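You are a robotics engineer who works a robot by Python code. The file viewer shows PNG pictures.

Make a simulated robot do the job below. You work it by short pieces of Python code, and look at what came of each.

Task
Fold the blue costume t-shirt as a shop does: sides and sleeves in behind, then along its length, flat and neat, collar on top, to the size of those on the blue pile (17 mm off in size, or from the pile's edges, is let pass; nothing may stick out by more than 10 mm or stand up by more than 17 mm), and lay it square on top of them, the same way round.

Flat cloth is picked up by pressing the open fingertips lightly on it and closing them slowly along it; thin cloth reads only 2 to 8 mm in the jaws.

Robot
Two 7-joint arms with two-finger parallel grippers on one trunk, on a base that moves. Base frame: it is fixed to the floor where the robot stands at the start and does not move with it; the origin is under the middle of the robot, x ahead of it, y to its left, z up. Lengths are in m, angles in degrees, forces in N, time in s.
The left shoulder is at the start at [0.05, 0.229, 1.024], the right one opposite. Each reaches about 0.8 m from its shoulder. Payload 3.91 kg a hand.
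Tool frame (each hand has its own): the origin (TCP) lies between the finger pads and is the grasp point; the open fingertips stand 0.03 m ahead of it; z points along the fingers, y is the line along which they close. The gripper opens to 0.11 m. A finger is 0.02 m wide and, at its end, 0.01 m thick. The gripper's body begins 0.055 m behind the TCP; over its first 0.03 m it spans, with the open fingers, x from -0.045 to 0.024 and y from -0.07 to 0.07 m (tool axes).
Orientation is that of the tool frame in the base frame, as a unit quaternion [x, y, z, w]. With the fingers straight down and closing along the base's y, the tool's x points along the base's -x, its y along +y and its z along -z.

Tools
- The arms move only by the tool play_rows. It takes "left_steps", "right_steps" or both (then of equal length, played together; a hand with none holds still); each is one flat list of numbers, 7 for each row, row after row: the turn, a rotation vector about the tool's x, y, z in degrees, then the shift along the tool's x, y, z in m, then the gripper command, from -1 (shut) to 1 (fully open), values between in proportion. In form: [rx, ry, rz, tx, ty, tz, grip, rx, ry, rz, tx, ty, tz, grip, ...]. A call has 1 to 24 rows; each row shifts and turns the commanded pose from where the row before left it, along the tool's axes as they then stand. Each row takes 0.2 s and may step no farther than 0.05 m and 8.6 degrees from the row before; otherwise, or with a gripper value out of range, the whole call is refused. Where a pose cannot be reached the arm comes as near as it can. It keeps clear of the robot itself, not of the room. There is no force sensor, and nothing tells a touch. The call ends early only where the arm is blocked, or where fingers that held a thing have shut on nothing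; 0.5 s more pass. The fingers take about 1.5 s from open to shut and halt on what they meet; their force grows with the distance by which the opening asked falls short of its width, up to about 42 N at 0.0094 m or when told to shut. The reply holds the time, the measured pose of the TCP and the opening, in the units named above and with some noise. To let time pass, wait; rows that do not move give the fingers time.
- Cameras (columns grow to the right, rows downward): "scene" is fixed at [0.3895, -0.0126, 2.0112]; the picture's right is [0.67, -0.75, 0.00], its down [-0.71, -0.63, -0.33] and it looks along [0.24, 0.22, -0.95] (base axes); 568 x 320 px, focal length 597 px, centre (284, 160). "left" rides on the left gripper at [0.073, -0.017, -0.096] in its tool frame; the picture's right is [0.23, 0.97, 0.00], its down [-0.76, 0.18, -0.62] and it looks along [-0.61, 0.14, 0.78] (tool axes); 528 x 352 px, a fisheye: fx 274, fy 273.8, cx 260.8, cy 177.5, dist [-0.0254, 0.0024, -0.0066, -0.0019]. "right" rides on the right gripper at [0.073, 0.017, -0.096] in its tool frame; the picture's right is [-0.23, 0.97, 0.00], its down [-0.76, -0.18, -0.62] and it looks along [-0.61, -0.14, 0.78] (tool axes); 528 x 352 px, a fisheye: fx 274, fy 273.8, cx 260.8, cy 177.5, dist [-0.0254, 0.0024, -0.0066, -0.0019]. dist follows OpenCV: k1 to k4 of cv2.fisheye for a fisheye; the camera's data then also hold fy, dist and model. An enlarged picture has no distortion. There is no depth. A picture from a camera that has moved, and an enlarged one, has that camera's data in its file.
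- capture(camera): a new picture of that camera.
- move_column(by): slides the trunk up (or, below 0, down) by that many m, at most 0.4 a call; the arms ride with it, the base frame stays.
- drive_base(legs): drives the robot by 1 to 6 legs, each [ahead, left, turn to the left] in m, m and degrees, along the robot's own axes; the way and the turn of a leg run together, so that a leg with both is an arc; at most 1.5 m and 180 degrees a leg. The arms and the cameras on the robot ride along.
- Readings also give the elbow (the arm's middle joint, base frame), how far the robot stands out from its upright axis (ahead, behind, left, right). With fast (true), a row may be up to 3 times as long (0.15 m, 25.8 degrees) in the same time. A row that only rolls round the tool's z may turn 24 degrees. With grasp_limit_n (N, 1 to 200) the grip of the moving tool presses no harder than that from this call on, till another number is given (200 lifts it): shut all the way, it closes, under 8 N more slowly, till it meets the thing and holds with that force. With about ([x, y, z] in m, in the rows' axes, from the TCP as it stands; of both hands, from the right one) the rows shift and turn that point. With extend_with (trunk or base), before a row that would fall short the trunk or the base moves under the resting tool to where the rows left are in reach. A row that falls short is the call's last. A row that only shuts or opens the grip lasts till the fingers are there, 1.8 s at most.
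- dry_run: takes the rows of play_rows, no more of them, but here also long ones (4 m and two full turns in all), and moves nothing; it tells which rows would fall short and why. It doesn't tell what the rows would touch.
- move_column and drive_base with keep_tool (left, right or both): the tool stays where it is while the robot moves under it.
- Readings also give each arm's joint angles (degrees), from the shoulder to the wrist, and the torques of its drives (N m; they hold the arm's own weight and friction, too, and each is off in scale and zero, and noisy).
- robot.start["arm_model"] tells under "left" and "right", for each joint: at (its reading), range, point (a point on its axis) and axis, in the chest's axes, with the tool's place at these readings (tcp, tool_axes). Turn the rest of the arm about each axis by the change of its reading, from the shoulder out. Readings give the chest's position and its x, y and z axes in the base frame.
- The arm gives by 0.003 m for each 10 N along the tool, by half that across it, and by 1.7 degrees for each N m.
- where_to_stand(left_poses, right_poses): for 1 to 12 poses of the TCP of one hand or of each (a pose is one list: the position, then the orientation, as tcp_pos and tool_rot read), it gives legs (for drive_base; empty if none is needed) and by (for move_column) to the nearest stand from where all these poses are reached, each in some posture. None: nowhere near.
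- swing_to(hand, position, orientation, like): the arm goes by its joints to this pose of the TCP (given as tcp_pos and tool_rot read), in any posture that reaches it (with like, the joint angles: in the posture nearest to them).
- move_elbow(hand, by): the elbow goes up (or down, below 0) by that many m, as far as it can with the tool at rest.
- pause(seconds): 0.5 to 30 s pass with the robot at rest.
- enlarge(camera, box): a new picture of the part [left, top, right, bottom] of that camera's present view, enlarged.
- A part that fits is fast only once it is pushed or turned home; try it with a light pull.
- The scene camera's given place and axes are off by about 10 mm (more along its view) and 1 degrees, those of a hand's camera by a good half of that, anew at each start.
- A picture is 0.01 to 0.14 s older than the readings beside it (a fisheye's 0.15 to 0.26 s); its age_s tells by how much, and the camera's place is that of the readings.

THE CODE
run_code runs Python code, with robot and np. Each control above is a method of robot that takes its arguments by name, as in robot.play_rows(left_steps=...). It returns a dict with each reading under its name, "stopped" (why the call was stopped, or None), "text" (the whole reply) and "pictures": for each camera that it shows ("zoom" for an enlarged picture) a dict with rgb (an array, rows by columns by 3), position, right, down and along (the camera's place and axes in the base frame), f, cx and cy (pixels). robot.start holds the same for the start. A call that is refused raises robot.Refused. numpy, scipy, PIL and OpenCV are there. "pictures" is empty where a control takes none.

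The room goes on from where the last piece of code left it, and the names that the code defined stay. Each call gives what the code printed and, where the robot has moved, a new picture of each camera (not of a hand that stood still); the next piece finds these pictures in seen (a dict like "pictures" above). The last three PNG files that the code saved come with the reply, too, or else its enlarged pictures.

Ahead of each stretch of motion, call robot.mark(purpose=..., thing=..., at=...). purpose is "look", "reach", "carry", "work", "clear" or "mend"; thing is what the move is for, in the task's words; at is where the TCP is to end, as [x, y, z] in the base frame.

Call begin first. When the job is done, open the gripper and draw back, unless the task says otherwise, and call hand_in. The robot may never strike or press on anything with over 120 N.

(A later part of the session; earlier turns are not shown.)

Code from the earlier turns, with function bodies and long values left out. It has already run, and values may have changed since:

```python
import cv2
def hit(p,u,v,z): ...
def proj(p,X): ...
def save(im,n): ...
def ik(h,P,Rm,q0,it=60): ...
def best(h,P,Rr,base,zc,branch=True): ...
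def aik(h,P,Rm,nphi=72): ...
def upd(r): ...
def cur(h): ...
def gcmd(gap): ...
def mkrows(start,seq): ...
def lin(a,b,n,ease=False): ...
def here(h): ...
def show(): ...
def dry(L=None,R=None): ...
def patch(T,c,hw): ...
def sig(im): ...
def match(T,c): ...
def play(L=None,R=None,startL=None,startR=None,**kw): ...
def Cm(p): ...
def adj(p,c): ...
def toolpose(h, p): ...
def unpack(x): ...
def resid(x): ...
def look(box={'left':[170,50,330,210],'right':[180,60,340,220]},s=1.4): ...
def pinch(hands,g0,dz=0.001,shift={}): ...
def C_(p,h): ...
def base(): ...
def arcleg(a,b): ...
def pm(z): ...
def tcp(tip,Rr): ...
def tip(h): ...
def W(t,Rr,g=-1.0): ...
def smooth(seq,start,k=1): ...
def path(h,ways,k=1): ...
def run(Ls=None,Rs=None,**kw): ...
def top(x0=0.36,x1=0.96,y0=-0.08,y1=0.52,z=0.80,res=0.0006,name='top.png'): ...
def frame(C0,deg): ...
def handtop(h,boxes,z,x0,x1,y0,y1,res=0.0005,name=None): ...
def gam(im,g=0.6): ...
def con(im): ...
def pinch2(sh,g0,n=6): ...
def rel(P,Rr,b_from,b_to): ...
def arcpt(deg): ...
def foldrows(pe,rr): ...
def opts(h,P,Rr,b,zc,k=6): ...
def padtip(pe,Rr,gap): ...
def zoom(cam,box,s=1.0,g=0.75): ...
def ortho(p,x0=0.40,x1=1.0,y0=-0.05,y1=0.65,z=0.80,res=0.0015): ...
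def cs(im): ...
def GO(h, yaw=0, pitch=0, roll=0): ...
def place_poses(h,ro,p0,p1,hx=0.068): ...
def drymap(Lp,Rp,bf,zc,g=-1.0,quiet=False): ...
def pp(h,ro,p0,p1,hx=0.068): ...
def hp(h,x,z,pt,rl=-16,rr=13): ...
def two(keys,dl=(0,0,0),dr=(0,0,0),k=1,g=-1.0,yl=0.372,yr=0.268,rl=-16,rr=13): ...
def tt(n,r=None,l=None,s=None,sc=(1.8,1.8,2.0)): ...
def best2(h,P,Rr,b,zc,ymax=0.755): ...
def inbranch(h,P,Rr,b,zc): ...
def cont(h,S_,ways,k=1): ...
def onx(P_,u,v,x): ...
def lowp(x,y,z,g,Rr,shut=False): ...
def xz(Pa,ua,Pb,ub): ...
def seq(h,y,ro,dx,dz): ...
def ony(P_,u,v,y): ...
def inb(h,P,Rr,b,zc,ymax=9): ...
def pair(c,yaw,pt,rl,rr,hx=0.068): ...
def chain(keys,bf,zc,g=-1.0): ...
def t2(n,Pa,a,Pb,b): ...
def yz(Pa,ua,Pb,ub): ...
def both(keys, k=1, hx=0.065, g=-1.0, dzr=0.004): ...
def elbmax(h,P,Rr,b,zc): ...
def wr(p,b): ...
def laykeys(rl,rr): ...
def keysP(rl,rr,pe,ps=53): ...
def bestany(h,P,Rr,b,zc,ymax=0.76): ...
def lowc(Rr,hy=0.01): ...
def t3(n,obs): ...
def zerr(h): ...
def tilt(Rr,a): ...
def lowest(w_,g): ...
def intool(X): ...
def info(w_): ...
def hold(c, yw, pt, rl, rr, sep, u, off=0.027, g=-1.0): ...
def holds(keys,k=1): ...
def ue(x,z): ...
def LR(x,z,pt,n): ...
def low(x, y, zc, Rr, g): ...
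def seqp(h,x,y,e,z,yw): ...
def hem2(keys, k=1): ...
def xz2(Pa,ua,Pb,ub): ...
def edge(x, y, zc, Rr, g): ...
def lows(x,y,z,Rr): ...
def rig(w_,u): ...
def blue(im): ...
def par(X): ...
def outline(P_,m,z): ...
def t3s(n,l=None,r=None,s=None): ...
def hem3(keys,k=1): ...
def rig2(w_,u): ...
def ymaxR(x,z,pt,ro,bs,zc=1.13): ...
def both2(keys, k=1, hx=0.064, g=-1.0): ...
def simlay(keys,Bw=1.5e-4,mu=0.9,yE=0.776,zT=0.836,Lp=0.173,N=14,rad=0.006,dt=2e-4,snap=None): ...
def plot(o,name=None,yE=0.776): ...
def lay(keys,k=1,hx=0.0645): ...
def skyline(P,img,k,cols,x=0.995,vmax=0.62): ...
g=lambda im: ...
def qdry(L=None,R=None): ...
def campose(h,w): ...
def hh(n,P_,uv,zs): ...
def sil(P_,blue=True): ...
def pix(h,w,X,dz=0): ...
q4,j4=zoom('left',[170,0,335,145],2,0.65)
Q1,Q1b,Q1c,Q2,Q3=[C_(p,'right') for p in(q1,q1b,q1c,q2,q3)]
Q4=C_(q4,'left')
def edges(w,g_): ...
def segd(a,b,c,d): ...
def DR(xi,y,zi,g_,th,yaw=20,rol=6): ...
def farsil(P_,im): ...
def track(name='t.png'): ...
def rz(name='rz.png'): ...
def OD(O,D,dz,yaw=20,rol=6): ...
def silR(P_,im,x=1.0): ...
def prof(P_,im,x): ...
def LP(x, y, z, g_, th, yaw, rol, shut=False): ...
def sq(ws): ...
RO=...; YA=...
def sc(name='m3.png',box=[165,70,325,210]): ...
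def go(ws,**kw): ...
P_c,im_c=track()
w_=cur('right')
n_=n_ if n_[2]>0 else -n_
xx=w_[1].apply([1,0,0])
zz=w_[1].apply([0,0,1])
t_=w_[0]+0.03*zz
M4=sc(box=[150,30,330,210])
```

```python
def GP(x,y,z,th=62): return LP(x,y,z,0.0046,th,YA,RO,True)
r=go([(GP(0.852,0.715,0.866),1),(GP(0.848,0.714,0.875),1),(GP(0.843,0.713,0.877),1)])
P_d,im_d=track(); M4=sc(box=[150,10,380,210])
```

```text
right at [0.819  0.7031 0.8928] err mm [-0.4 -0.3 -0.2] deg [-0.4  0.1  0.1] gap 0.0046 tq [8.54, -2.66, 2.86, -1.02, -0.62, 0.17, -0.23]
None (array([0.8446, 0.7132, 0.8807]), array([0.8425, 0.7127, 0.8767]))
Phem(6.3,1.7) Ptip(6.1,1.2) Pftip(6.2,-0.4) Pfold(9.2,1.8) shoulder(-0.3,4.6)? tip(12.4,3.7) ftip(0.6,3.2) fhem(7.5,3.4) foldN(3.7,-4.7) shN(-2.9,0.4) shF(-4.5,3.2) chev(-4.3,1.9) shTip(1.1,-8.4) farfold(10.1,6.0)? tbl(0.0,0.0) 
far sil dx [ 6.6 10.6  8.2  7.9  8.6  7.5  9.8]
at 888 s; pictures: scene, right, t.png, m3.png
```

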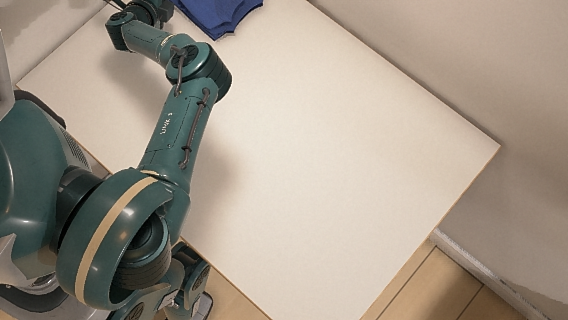

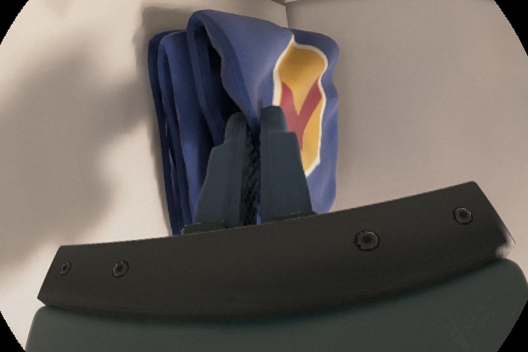

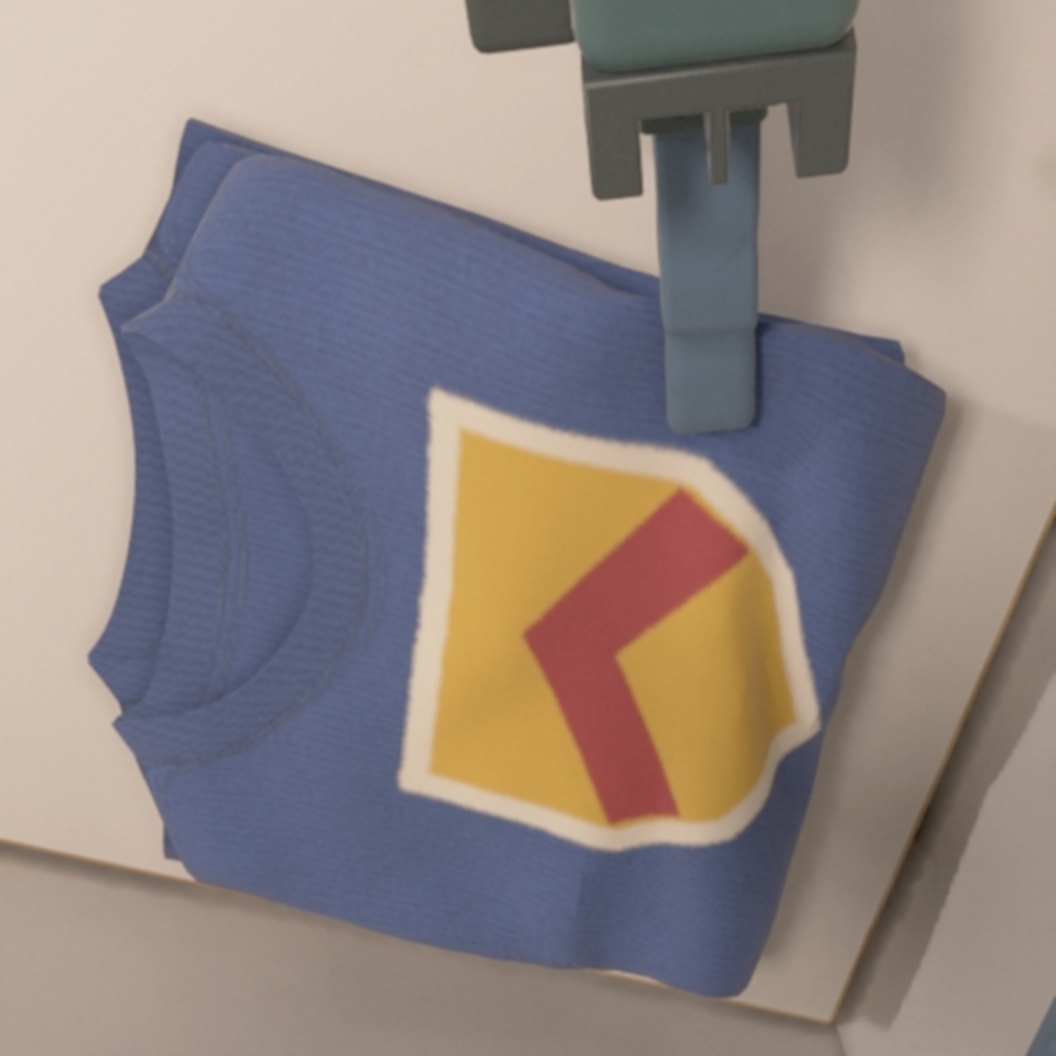

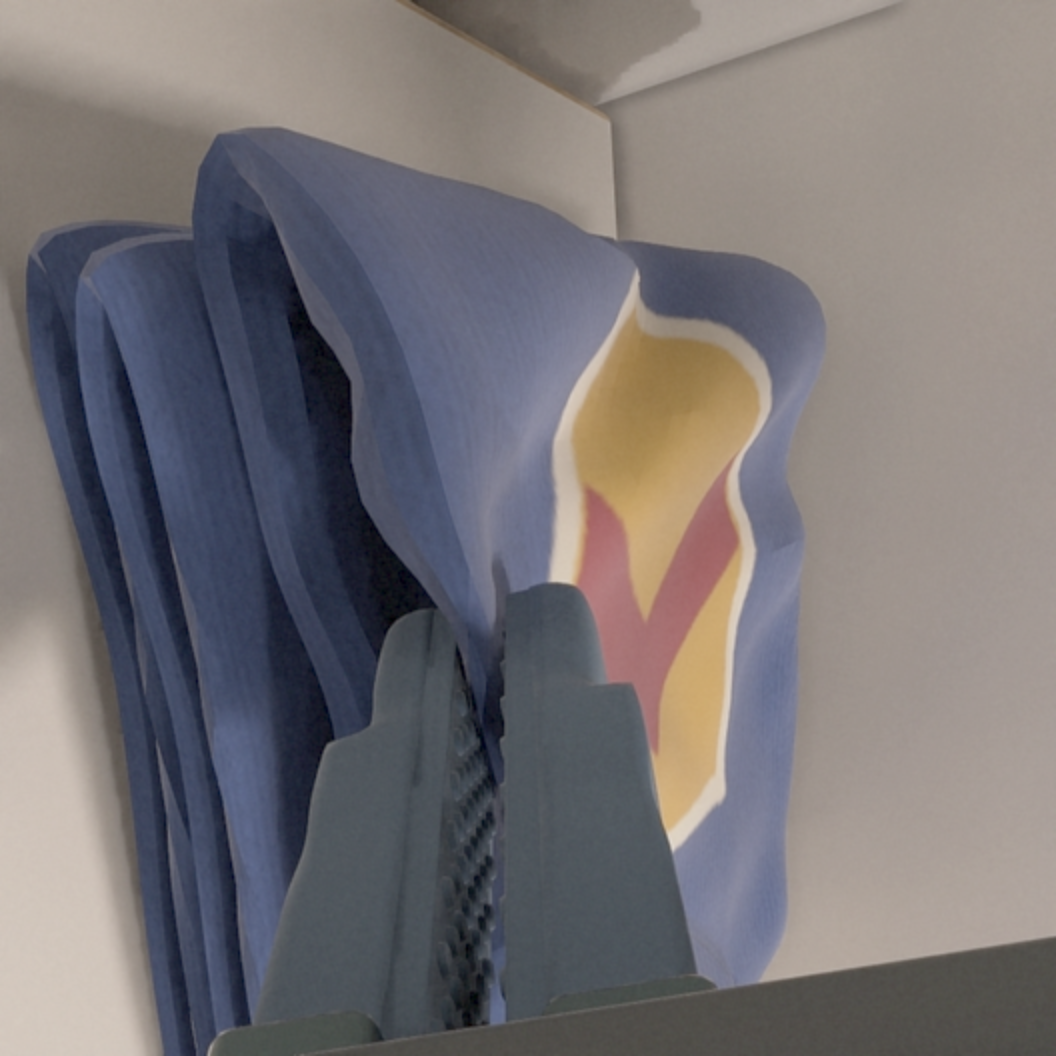

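```python
r=go([(GP(0.838,0.712,0.877),1),(GP(0.833,0.711,0.877),1)])
P_d,im_d=track(); M4=sc(box=[150,10,380,210])
```

```text
right at [0.8093 0.7014 0.8926] err mm [-0.1  0.  -0.4] deg [-0.4  0.1  0.1] gap 0.0046 tq [8.91, -2.27, 2.91, -1.06, -0.78, 0.24, -0.23]
None (array([0.8349, 0.7115, 0.8805]), array([0.8328, 0.711 , 0.8765]))
Phem(6.5,1.5) Ptip(6.2,1.1) Pftip(6.2,-0.2) Pfold(6.7,5.8) shoulder(-1.5,-3.3)? tip(12.5,3.5) ftip(1.5,6.0)? fhem(7.9,4.9) foldN(-2.3,-9.7) shN(-11.9,-0.6) shF(-13.2,4.1) chev(-13.0,1.3) shTip(-7.0,-13.6)? farfold(0.4,8.6) tbl(0.0,-0.3) 
far sil dx [3.5 4.9 2.8 2.4 3.4 1.6 0.8]
at 889 s; pictures: scene, right, t.png, m3.png
```

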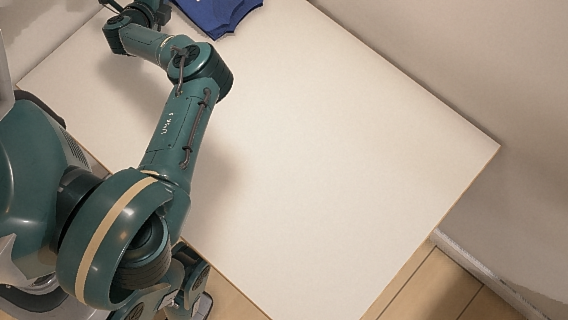

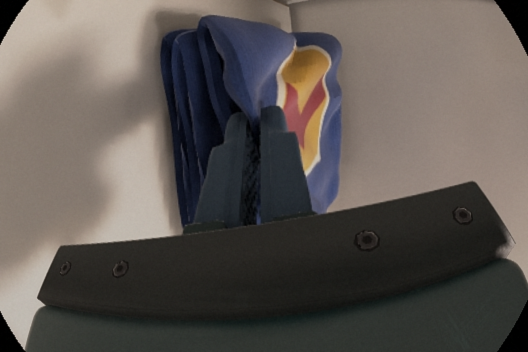

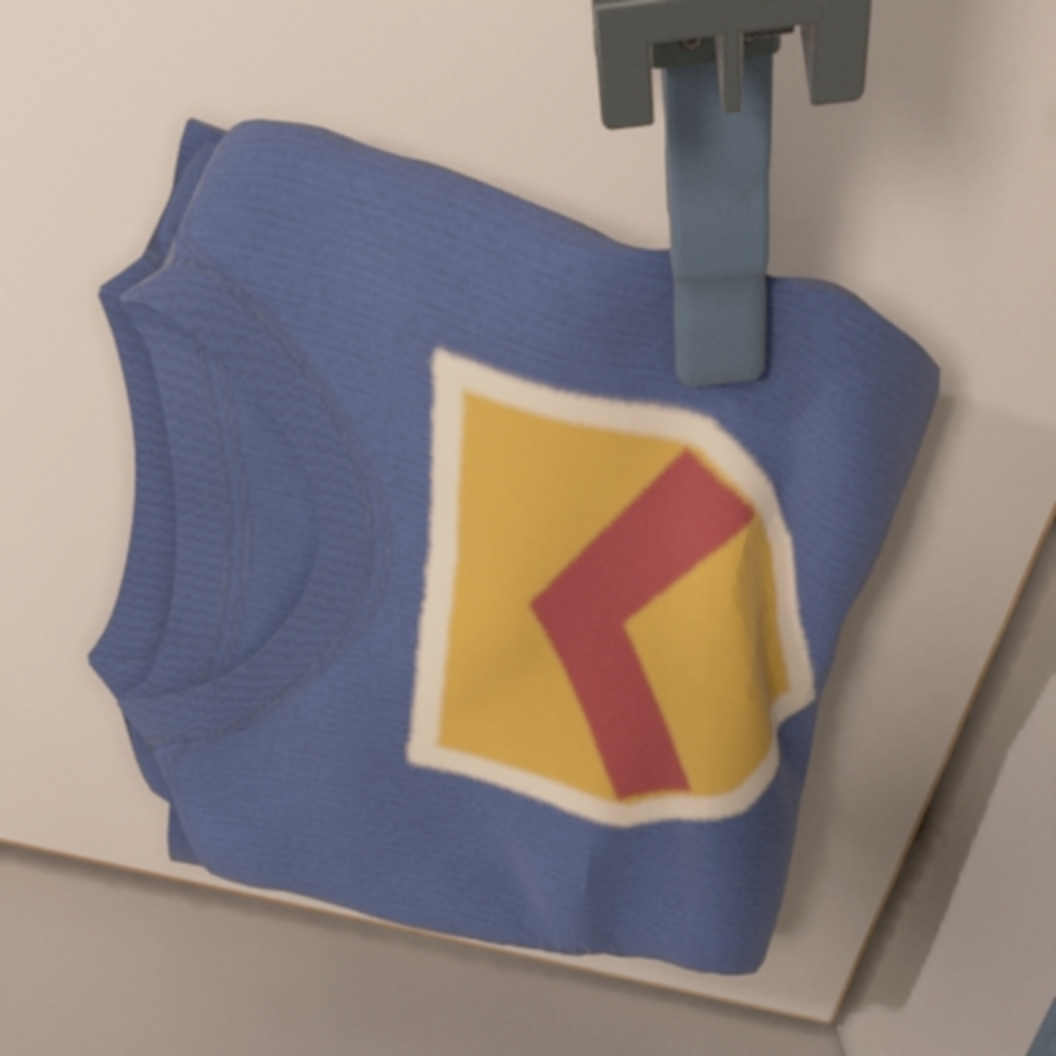

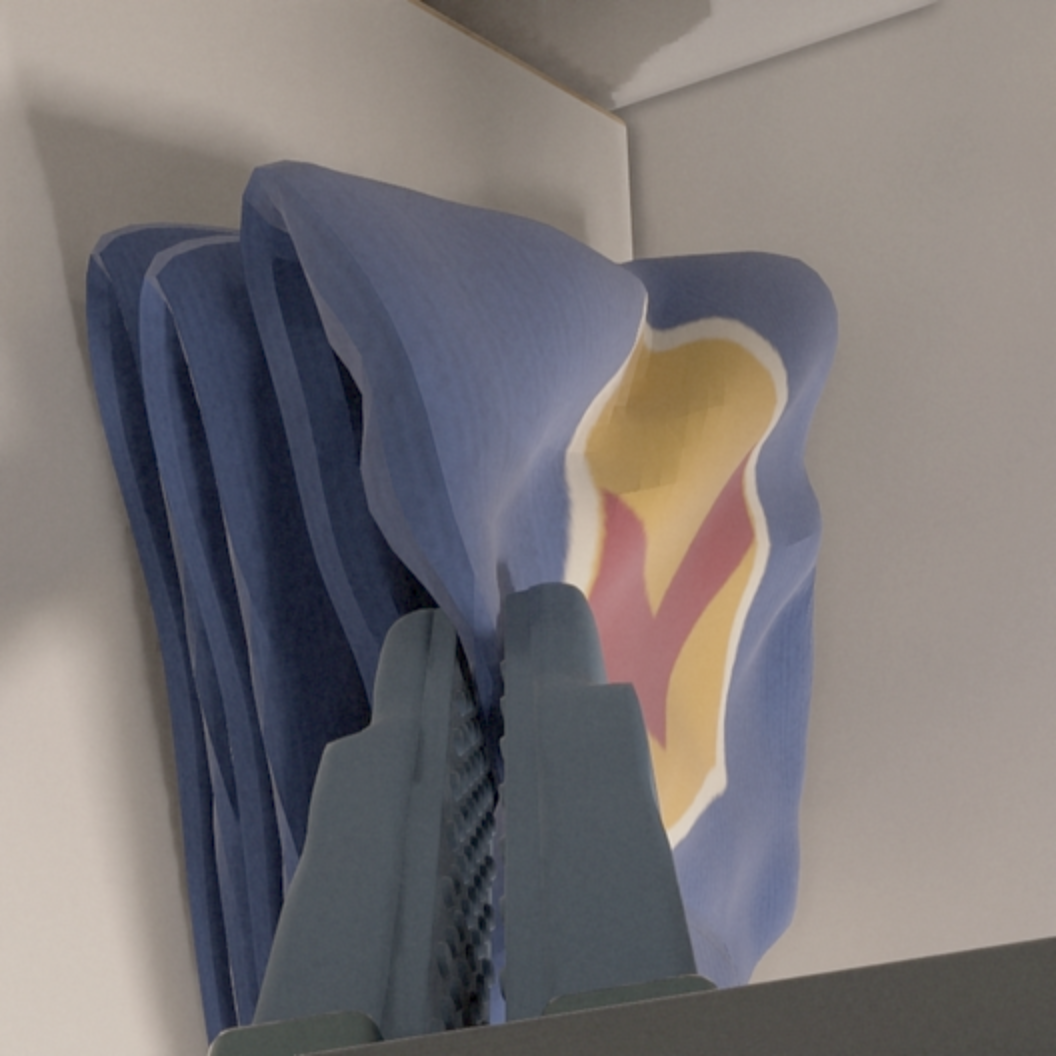

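```python
r=go([(GP(0.831,0.712,0.874),1),(GP(0.835,0.7135,0.868),1),(GP(0.84,0.715,0.862),1),(GP(0.844,0.716,0.858),1)])
P_d,im_d=track(); M4=sc(box=[150,10,380,210])
```

```text
right at [0.8195 0.7061 0.8739] err mm [-0.9 -0.3 -0.1] deg [-0.4  0.1  0.1] gap 0.0046 tq [8.71, -2.51, 2.06, -0.97, -0.78, 0.3, -0.15]
None (array([0.8451, 0.7162, 0.8618]), array([0.843 , 0.7157, 0.8578]))
Phem(6.4,1.5) Ptip(6.3,0.8) Pftip(6.2,-0.5) Pfold(10.1,14.7) shoulder(-1.4,-3.3)? tip(12.7,3.6) ftip(1.4,6.0)? fhem(6.4,4.8) foldN(-0.9,-5.6) shN(-9.5,3.0) shF(-12.8,3.9) chev(-10.0,2.9) shTip(-6.4,-4.3) farfold(-0.6,9.3) tbl(0.0,-0.2) 
far sil dx [3.5 5.2 3.1 2.7 4.2 2.3 0.4]
at 890 s; pictures: scene, right, t.png, m3.png
```

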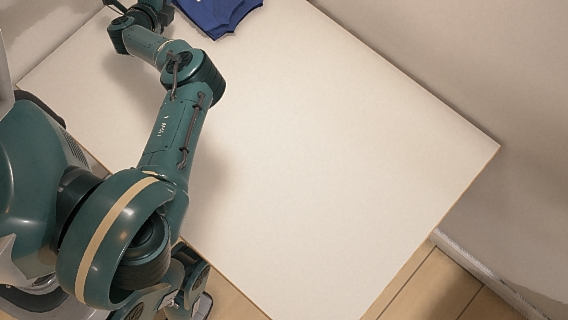

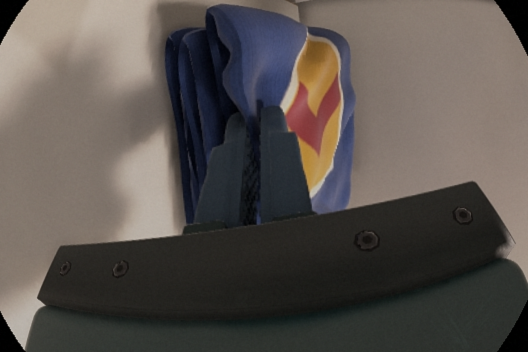

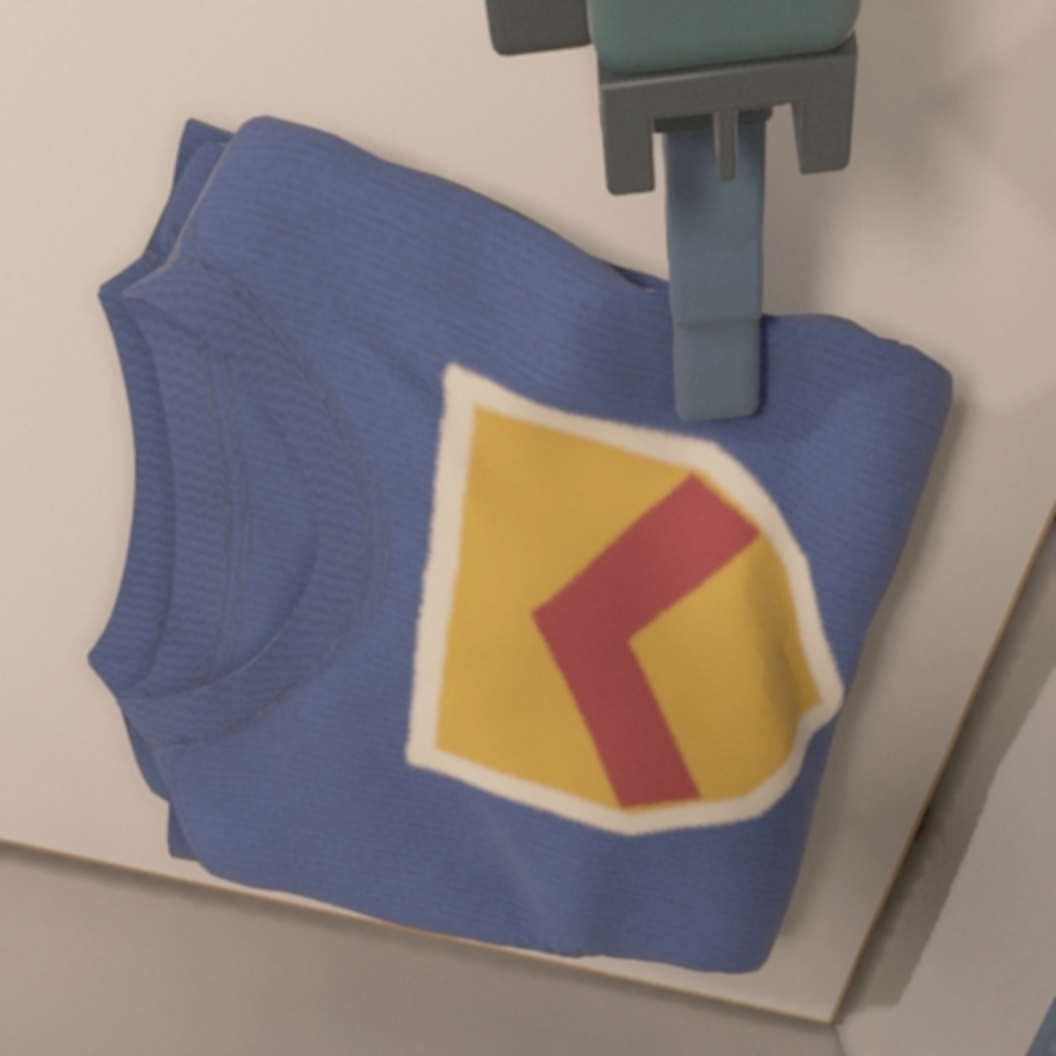

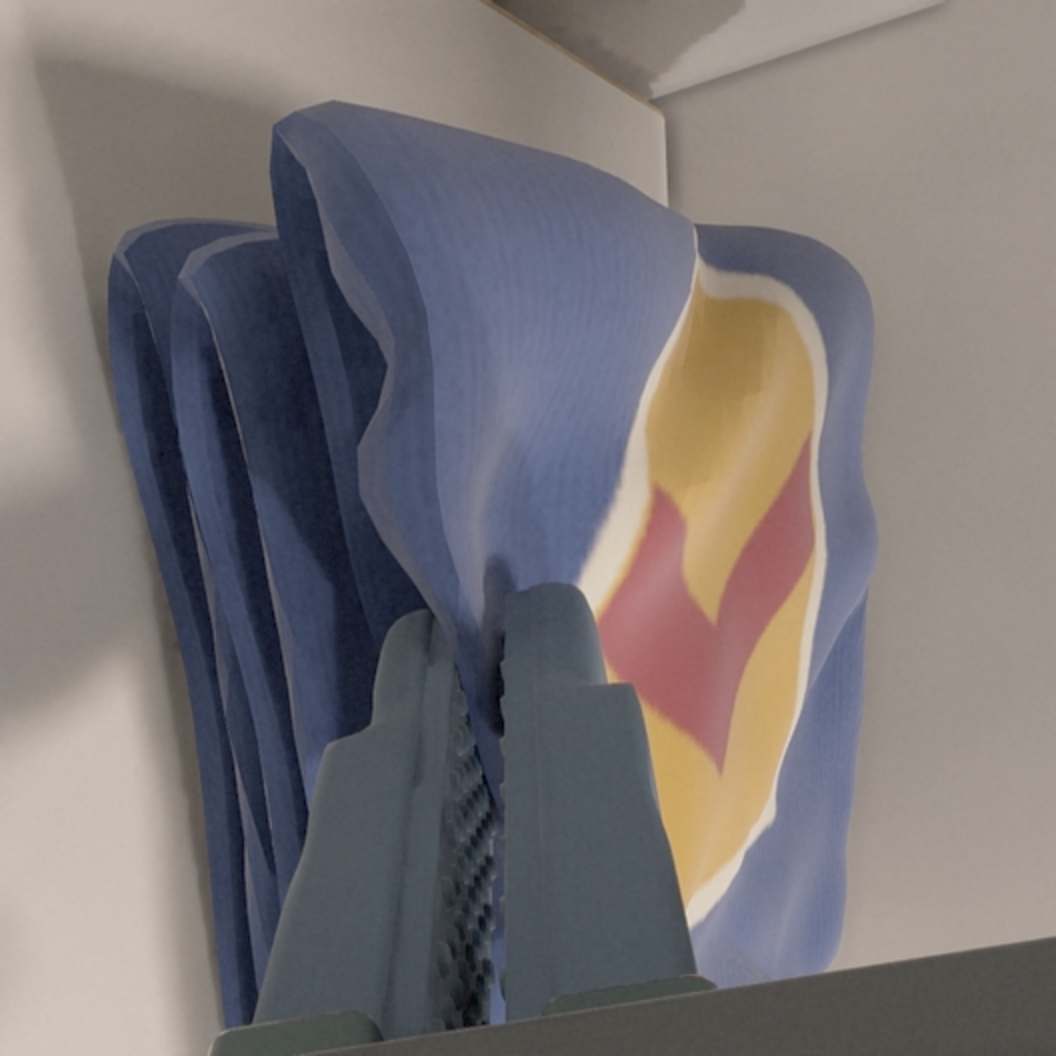

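```python
def outl(P_,im):
    print('near',[hit(P_,u/2,v/2,0.853)[:2].round(4).tolist() for u,v in NEAR])
h9,k9=zoom('right',[290,40,400,215],2,0.65); save(k9,'h9.png'); H9=C_(h9,'right')
for uv in [(250,119),(300,122),(380,160),(450,183),(520,217),(620,275),(780,316),(840,319),(910,346),(950,375)]: hh('near',P_d,uv,[0.853])
for uv in [(172,856),(215,871),(300,892),(400,923),(500,945),(560,955),(650,962),(750,972)]: hh('far',P_d,uv,[0.845,0.852,0.86])
for n_,uv,z in [('Phem',(190,120),0.82),('Ptip',(100,293),0.827),('Pftip',(89,659),0.827),('tip',(125,295),0.849),('ftip',(118,698),0.851),('fold',(900,555),0.855),('fold',(865,645),0.855),('fold',(820,770),0.855),('fold',(790,890),0.855)]: hh(n_,P_d,uv,[z])
t3('table corner',[(M4,(666,116),2),(P_d,(835,1023),2)])
t3('shield tip',[(M4,(699,282),2),(P_d,(821,700),2)])
t3('chev near2',[(M4,(655,485),2),(P_d,(760,535),2)])
t3('chev in',[(M4,(716,622),2),(P_d,(629,640),2)])
t3('chev tip',[(M4,(721,773),2),(P_d,(532,613),2)])
t3('chev far2',[(M4,(809,440),2),(P_d,(699,798),2)])
```

```text
near [[0.8164, 0.5923, 0.853]]
near [[0.8139, 0.6037, 0.853]]
near [[0.8162, 0.6233, 0.853]]
near [[0.8163, 0.6405, 0.853]]
near [[0.8185, 0.6585, 0.853]]
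near [[0.8238, 0.6857, 0.853]]
near [[0.8218, 0.728, 0.853]]
near [[0.8184, 0.7432, 0.853]]
near [[0.8193, 0.7632, 0.853]]
near [[0.8228, 0.7761, 0.853]]
far [[1.0156, 0.5894, 0.845], [1.0119, 0.5904, 0.852], [1.0077, 0.5916, 0.86]]
far [[1.0175, 0.6033, 0.845], [1.0138, 0.6042, 0.852], [1.0095, 0.6051, 0.86]]
far [[1.0183, 0.6313, 0.845], [1.0145, 0.6316, 0.852], [1.0102, 0.632, 0.86]]
far [[1.0215, 0.6654, 0.845], [1.0177, 0.6652, 0.852], [1.0133, 0.665, 0.86]]
far [[1.0214, 0.7, 0.845], [1.0176, 0.6992, 0.852], [1.0132, 0.6983, 0.86]]
far [[1.0201, 0.7208, 0.845], [1.0163, 0.7197, 0.852], [1.012, 0.7185, 0.86]]
far [[1.0152, 0.7518, 0.845], [1.0115, 0.7502, 0.852], [1.0072, 0.7483, 0.86]]
far [[1.0104, 0.7868, 0.845], [1.0068, 0.7847, 0.852], [1.0027, 0.7822, 0.86]]
Phem [[0.8228, 0.5728, 0.82]]
Ptip [[0.8658, 0.5544, 0.827]]
Pftip [[0.965, 0.5564, 0.827]]
tip [[0.8608, 0.5654, 0.849]]
ftip [[0.965, 0.5705, 0.851]]
fold [[0.8675, 0.7804, 0.855]]
fold [[0.8932, 0.7803, 0.855]]
fold [[0.9322, 0.7812, 0.855]]
fold [[0.973, 0.7863, 0.855]]
table corner [1.0461 0.8384 0.8026] [array([ 0.4, -3.8]), array([-2.3, -0.4])]
shield tip [0.909  0.7695 0.864 ] [array([ 0.8, -5.1]), array([-2.5, -0.7])]
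chev near2 [0.8691 0.7366 0.8717] [array([ 0.1, -0.5]), array([-0.3, -0.1])]
chev in [0.9062 0.7118 0.8662] [array([-0.3,  1.5]), array([0.8, 0.5])]
chev tip [0.9058 0.6834 0.8666] [array([-0.4,  1.4]), array([0.8, 0.6])]
chev far2 [0.9433 0.743  0.8726] [array([ 0.3, -1.5]), array([-0.9, -0.3])]
at 890 s; pictures: h9.png
```

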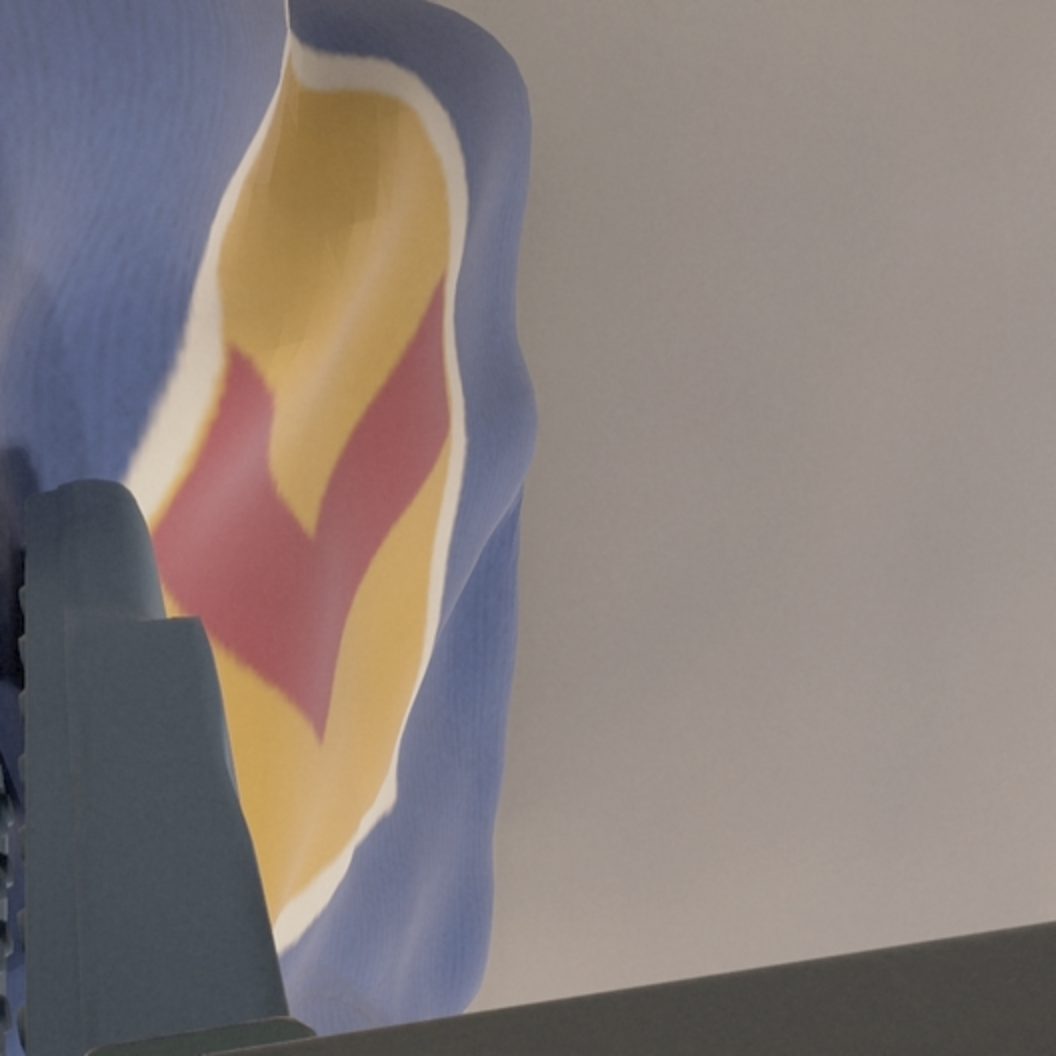

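```python
r=go([(GP(0.846,0.716,0.857),1),(LP(0.846,0.716,0.857,0.016,62,YA,RO),1),(LP(0.845,0.716,0.857,0.026,62,YA,RO),1),(LP(0.832,0.713,0.8555,0.03,62,YA,RO),1),(LP(0.818,0.71,0.855,0.03,62,YA,RO),1),(LP(0.802,0.70,0.856,0.03,62,YA,RO),1),(LP(0.795,0.675,0.866,0.03,60,YA,RO),1)])
P_e,im_e=track(); M4=sc(box=[130,0,400,230])
```

```text
right at [0.7775 0.6681 0.894 ] err mm [-0.6  1.1  0.1] deg [-0.1  0.  -0. ] gap 0.03 tq [8.39, -0.79, 2.37, -0.36, -0.78, 0.25, -0.14]
None (array([0.8089, 0.6797, 0.8921]), array([0.7944, 0.676 , 0.8661]))
Phem(6.2,2.3) Ptip(6.0,1.6) Pftip(5.9,0.4) Pfold(5.7,-6.6) shoulder(-1.8,-2.6)? tip(12.4,4.4) ftip(-0.3,6.3)? fhem(6.1,5.8) foldN(-1.4,-3.8) shN(-11.0,4.4) shF(-13.5,4.7) chev(-10.7,4.0) shTip(-6.7,-1.6) farfold(-0.6,10.1) tbl(-0.9,0.6) 
far sil dx [2.9 4.7 2.5 2.1 3.9 2.  0.2]
at 892 s; pictures: scene, right, t.png, m3.png
```

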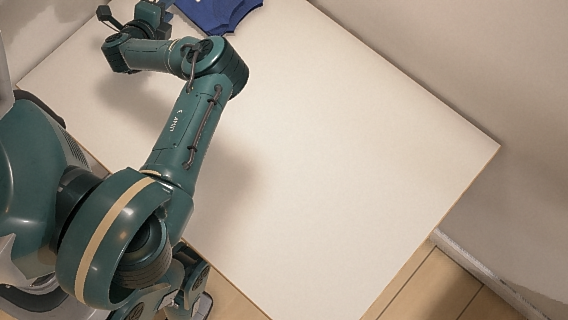

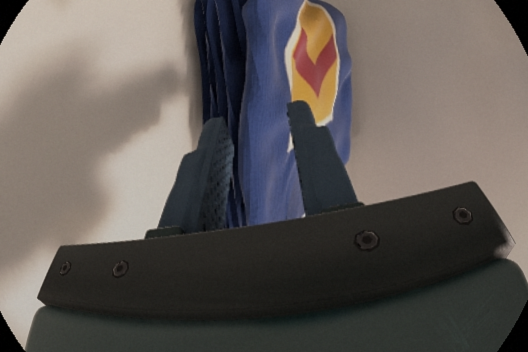

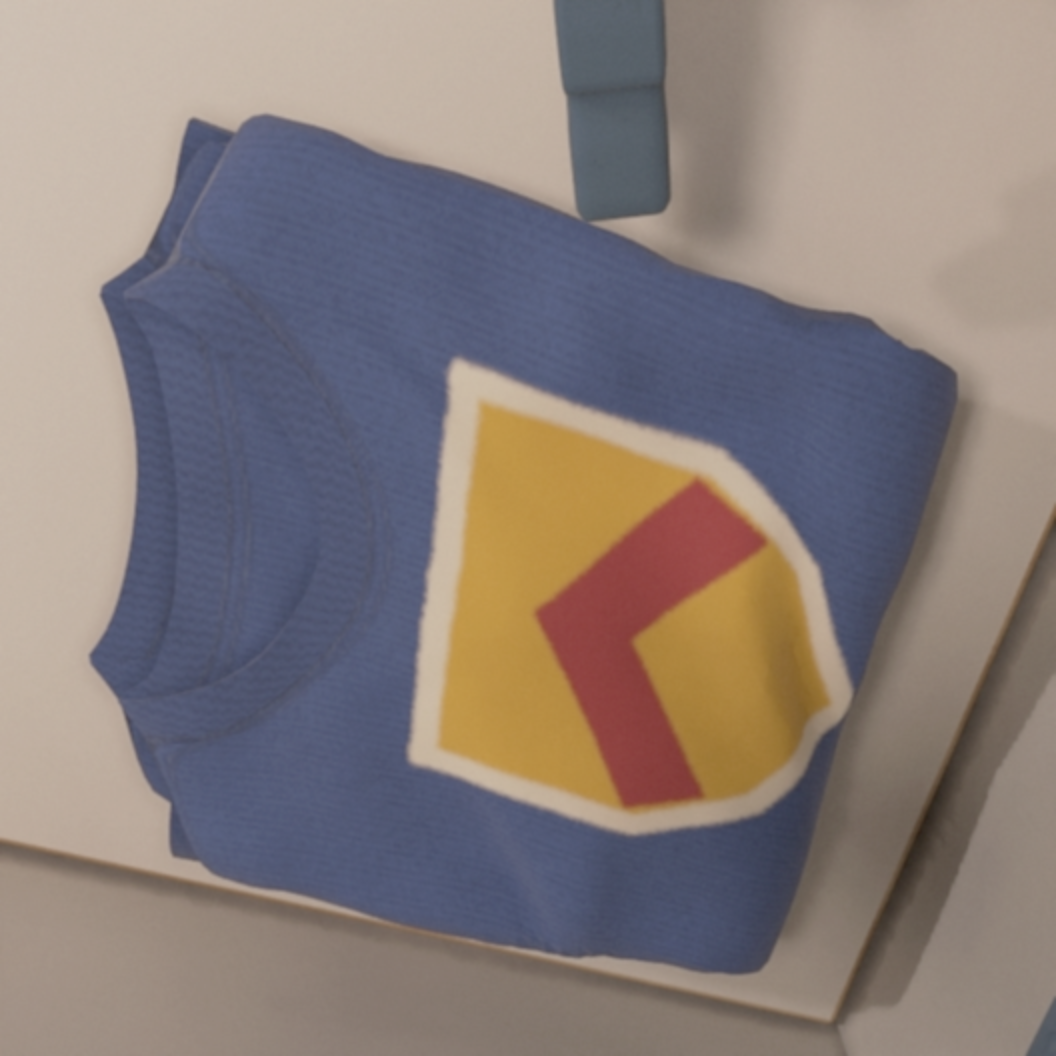

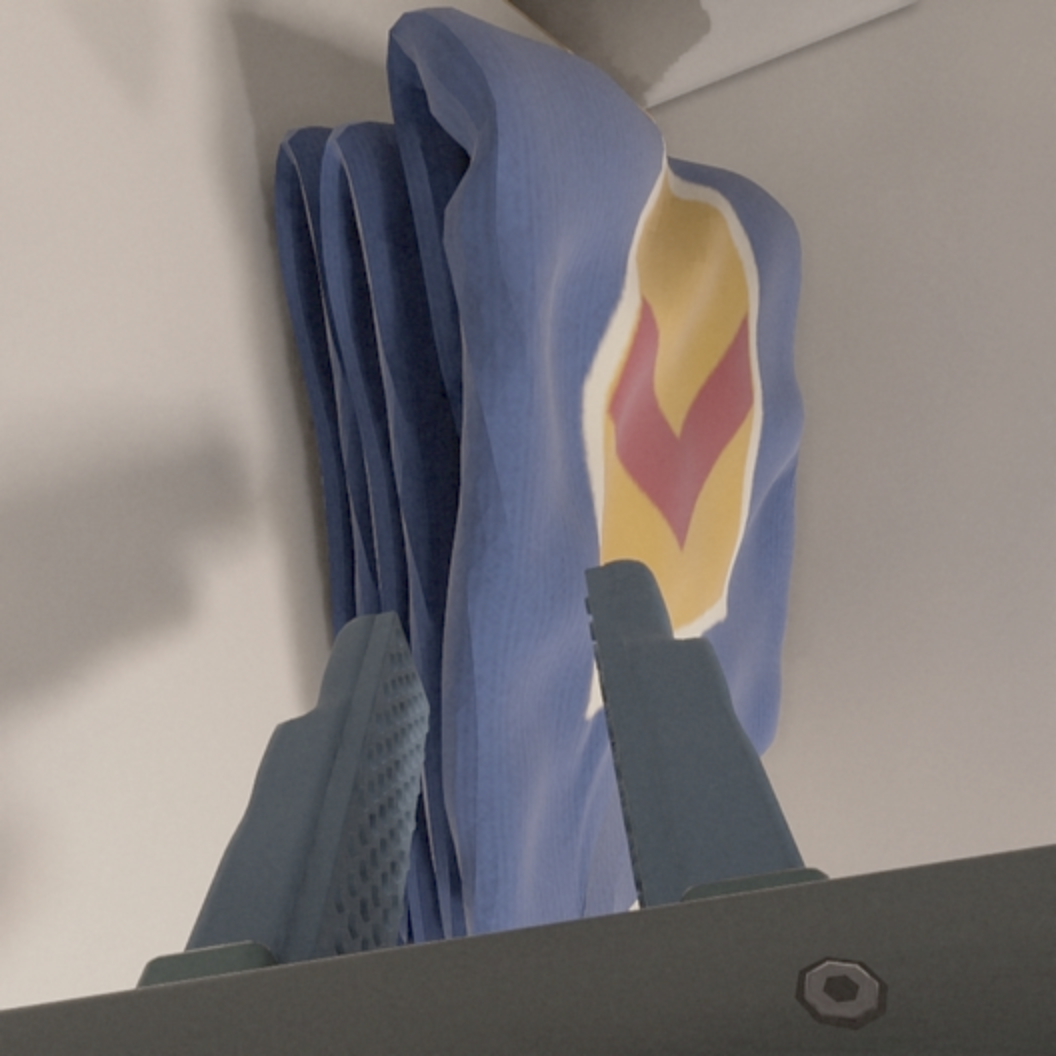

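```python
def pileframe(P_,uvtip,uvftip,uvhem):
    a=hit(P_,uvtip[0]/2,uvtip[1]/2,0.827)[:2]; b=hit(P_,uvftip[0]/2,uvftip[1]/2,0.827)[:2]; c=hit(P_,uvhem[0]/2,uvhem[1]/2,0.82)[:2]
    ang=np.arctan2(*(b-a)[::-1]); print('pile tips',a.round(4),b.round(4),'hem',c.round(4),'heading',np.degrees(ang).round(2))
    return (a+b)/2,ang
O_,AN=pileframe(P_e,(101,293),(90,659),(192,119))
def PF_(X,O_,AN): 
    d_=np.asarray(X)[...,:2]-O_; return np.stack([d_[...,0]*np.cos(AN)+d_[...,1]*np.sin(AN),-d_[...,0]*np.sin(AN)+d_[...,1]*np.cos(AN)],-1)*1000
def outline(P_,im,z=0.853):
    m=((im[...,2].astype(int)-im[...,0])>8).astype(np.uint8); m=cv2.morphologyEx(m,cv2.MORPH_OPEN,np.ones((3,3)))
    c=max(cv2.findContours(m,cv2.RETR_EXTERNAL,cv2.CHAIN_APPROX_NONE)[0],key=cv2.contourArea)[:,0]
    return np.array([hit(P_,u/2,v/2,z) for u,v in c[::3]])
def report(P_,im,O_,AN,z=0.853):
    Q=PF_(outline(P_,im,z),O_,AN); ys_=np.arange(35,226,15)
    print('y   ',ys_)
    print('near',np.array([Q[abs(Q[:,1]-y)<2,0].min() if (abs(Q[:,1]-y)<2).any() else 0 for y in ys_]).round().astype(int))
    print('far ',np.array([Q[abs(Q[:,1]-y)<2,0].max() if (abs(Q[:,1]-y)<2).any() else 0 for y in ys_]).round().astype(int))
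    print('fold',np.array([Q[abs(Q[:,0]-x)<2,1].max() for x in range(-80,81,20)]).round().astype(int))
report(P_e,im_e,O_,np.radians(0.9))
print('original'); O0,A0=pileframe(Q4,(98,268),(92,640),(187,88)); report(Q4,j4,O0,np.radians(1.8))
print('pile pts',PF_(np.array([[0.8163,0.5711],[0.8164,0.6254],[0.8165,0.6932],[0.8125,0.7664],[0.9974,0.5821]]),O0,np.radians(1.8)).round())
t3('pile far hem top',[(Q2,(652,777),2),(Q1b,(510,497),2)]); t3('pile far hem top2',[(Q2,(622,757),2),(Q1b,(470,468),2)]);t3('pile far hem bot',[(Q2,(630,780),2),(Q1b,(445,502),2)])
t3('pile far shoulder top',[(Q2,(697,785),2),(Q1b,(578,505),2)])
```

```text
pile tips [0.8656 0.5549] [0.9647 0.557 ] hem [0.8223 0.5735] heading 1.21
y    [ 35  50  65  80  95 110 125 140 155 170 185 200 215]
near [ -96 -100 -100  -99  -99 -139 -143  -96  -95  -94  -94  -94  -92]
far  [ 95 100 100 100 102 103 103 103 102 101  98  97  97]
fold [225 227 227 227  97 227 229 231 231]
original
pile tips [0.8599 0.5531] [0.9585 0.5564] hem [0.8163 0.5711] heading 1.91
y    [ 35  50  65  80  95 110 125 140 155 170 185 200 215]
near [-94 -93 -93 -93 -92 -91 -91 -90 -89 -89 -90 -91 -81]
far  [100 104 102 104 107 109 109 109 108 105 105 107 105]
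fold [228 229 228 228 229  95 229 228 226]
pile pts [[-92.  19.]
 [-91.  74.]
 [-88. 141.]
 [-90. 215.]
 [ 89.  25.]]
pile far hem top [0.9915 0.5756 0.8272] [array([-0.2,  1.1]), array([ 0.1, -1.9])]
pile far hem top2 [0.9855 0.5722 0.8255] [array([-0.1,  1.3]), array([ 0.1, -2.2])]
pile far hem bot [0.9943 0.5786 0.8045] [array([-0.2,  1.5]), array([ 0.1, -2.4])]
pile far shoulder top [0.9961 0.582  0.8328] [array([-0.2,  0.4]), array([ 0.1, -0.8])]
at 892 s; pictures: none, as the robot has not moved
```

```python
def UP(x,y,z,g_=0.06,th=28): return DR(x,y,z,g_,th,YA,RO)
r=go([(UP(0.842,0.632,0.88),5),(UP(0.842,0.632,0.862),1),(UP(0.842,0.632,0.852),1)])
P_f,im_f=track(); M4=sc(box=[150,40,380,230])
```

```text
right at [0.8029 0.6185 0.8644] err mm [-0.7 -0.2  0.2] deg [-0.2 -0.3 -0.1] gap 0.0604 tq [9.48, 0.02, 2.78, 0.16, -0.32, -0.11, -0.16]
None (array([0.8415, 0.6318, 0.8524]), array([0.7899, 0.6189, 0.8239]))
Phem(7.3,-4.7)? Ptip(6.3,0.8) Pftip(6.3,-0.5) Pfold(6.0,-7.4) shoulder(6.7,10.3)? tip(12.1,3.3) ftip(0.9,5.7)? fhem(6.6,4.5) foldN(-1.1,-4.5) shN(-12.1,3.3) shF(-13.0,3.6) chev(-11.0,2.4) shTip(-6.3,-2.3) farfold(-0.2,9.5) tbl(-0.4,-0.3) 
far sil dx [3.5 4.9 3.2 2.4 4.2 2.7 0.8]
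at 894 s; pictures: scene, right, t.png, m3.png
```

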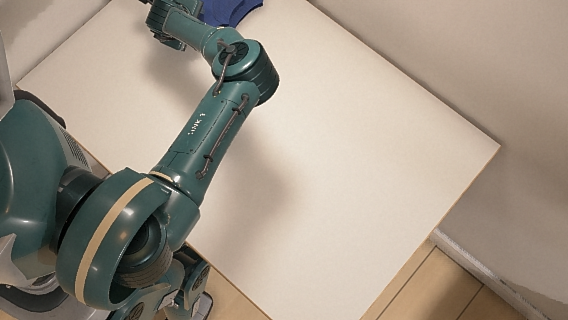

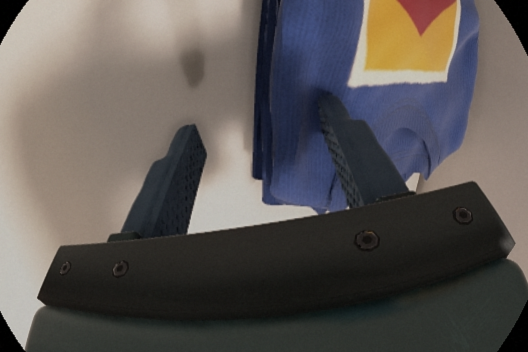

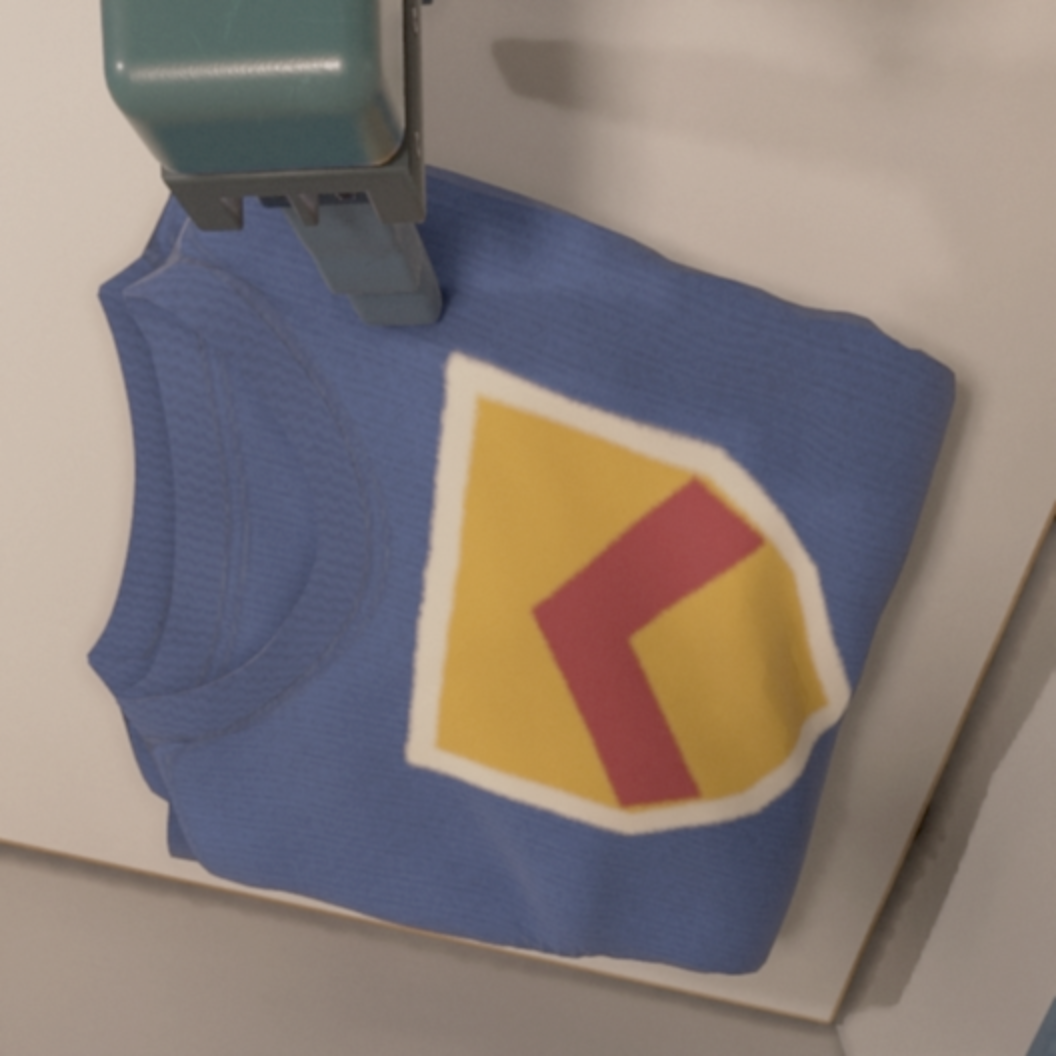

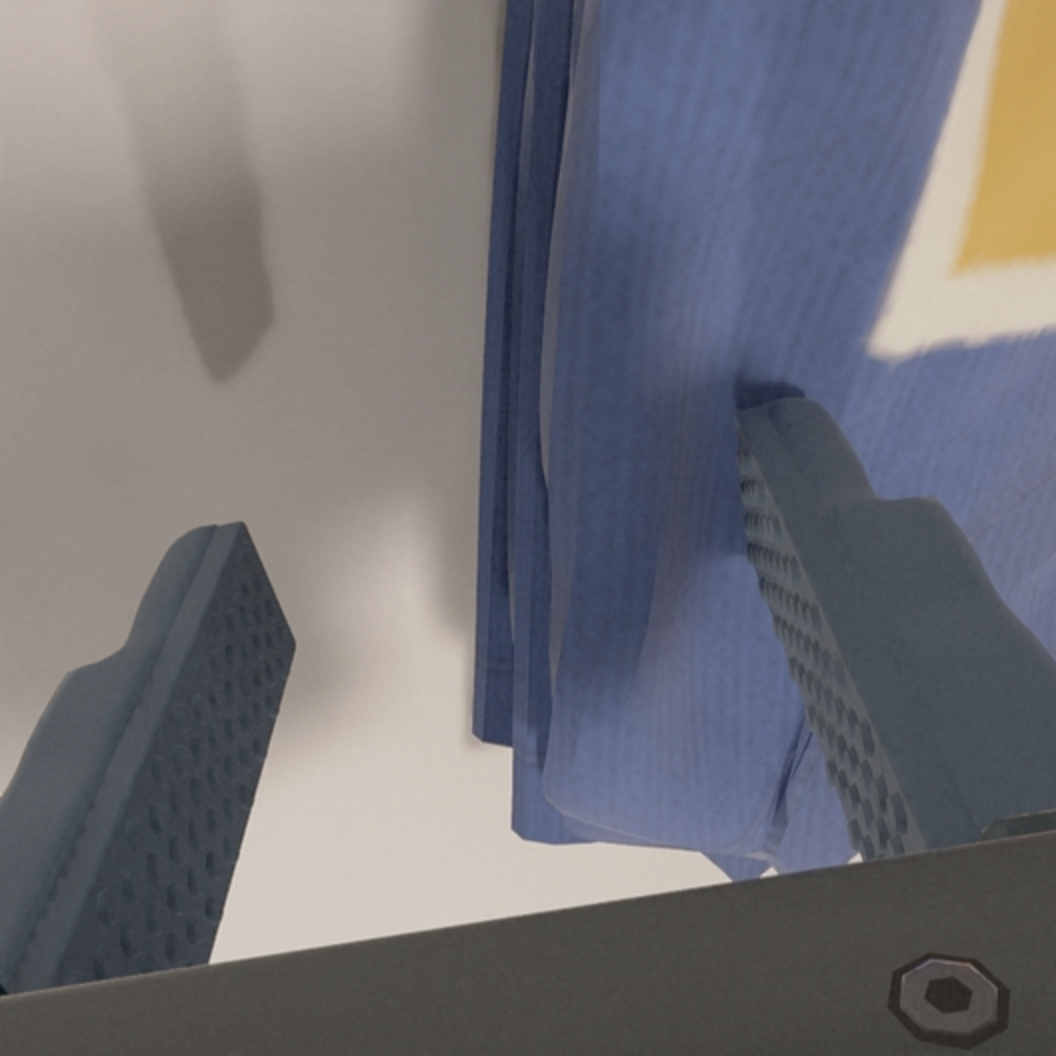

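```python
r=go([(UP(0.842,0.632,0.8488),1)])
e=zerr('right'); print(e)
if e[2]<0.9: r=go([(UP(0.842,0.632,0.847),1)]); zc=0.847
else: zc=0.8488
r=go([(UP(0.8505,0.629,zc),3)])
P_f,im_f=track(); M4=sc(box=[150,40,380,230])
report(P_f,im_f,O_,np.radians(0.9))
```

```text
right at [0.8033 0.6182 0.8617] err mm [-0.3 -0.5  0.7] deg [-0.1 -0.4 -0.2] gap 0.0604 tq [7.84, -1.15, 2.29, -0.16, 0.07, -0.14, -0.18]
None (array([0.842 , 0.6314, 0.8498]), array([0.7904, 0.6187, 0.8211]))
[-0.3 -0.5  0.7]
right at [0.8034 0.6185 0.8612] err mm [-0.2 -0.2  2. ] deg [-0.1 -0.6 -0.1] gap 0.0608 tq [7.1, -0.96, 1.86, -0.56, 0.2, -0.24, -0.15]
None (array([0.8423, 0.6318, 0.8496]), array([0.7905, 0.6189, 0.8205]))
right at [0.8097 0.6174 0.8613] err mm [-2.4  1.7  2.1] deg [ 0.  -0.5  0.2] gap 0.0604 tq [8.05, 1.38, 1.93, -1.2, 0.08, 0.14, -0.12]
None (array([0.8483, 0.6309, 0.8495]), array([0.7969, 0.6179, 0.8207]))
Phem(11.8,-4.5) Ptip(6.3,1.1) Pftip(6.5,-0.2) Pfold(6.3,-8.2) shoulder(9.3,7.8)? tip(12.4,3.6) ftip(2.9,6.8)? fhem(6.9,5.2) foldN(-0.7,-4.6) shN(-8.3,2.7) shF(-11.8,4.2) chev(-9.3,3.3) shTip(-6.0,-2.3) farfold(-0.1,9.8) tbl(-0.0,-0.3) 
far sil dx [4.  5.4 3.6 3.3 5.1 2.8 0.9]
y    [ 35  50  65  80  95 110 125 140 155 170 185 200 215]
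near [-72 -78 -78 -94 -95 -95 -95 -94 -94 -94 -94 -93 -91]
far  [ 96 101 101 101 103 104 104 104 103 102  99  98  97]
fold [224 226 226 226  97 227 228 230 230]
at 896 s; pictures: scene, right, t.png, m3.png
```

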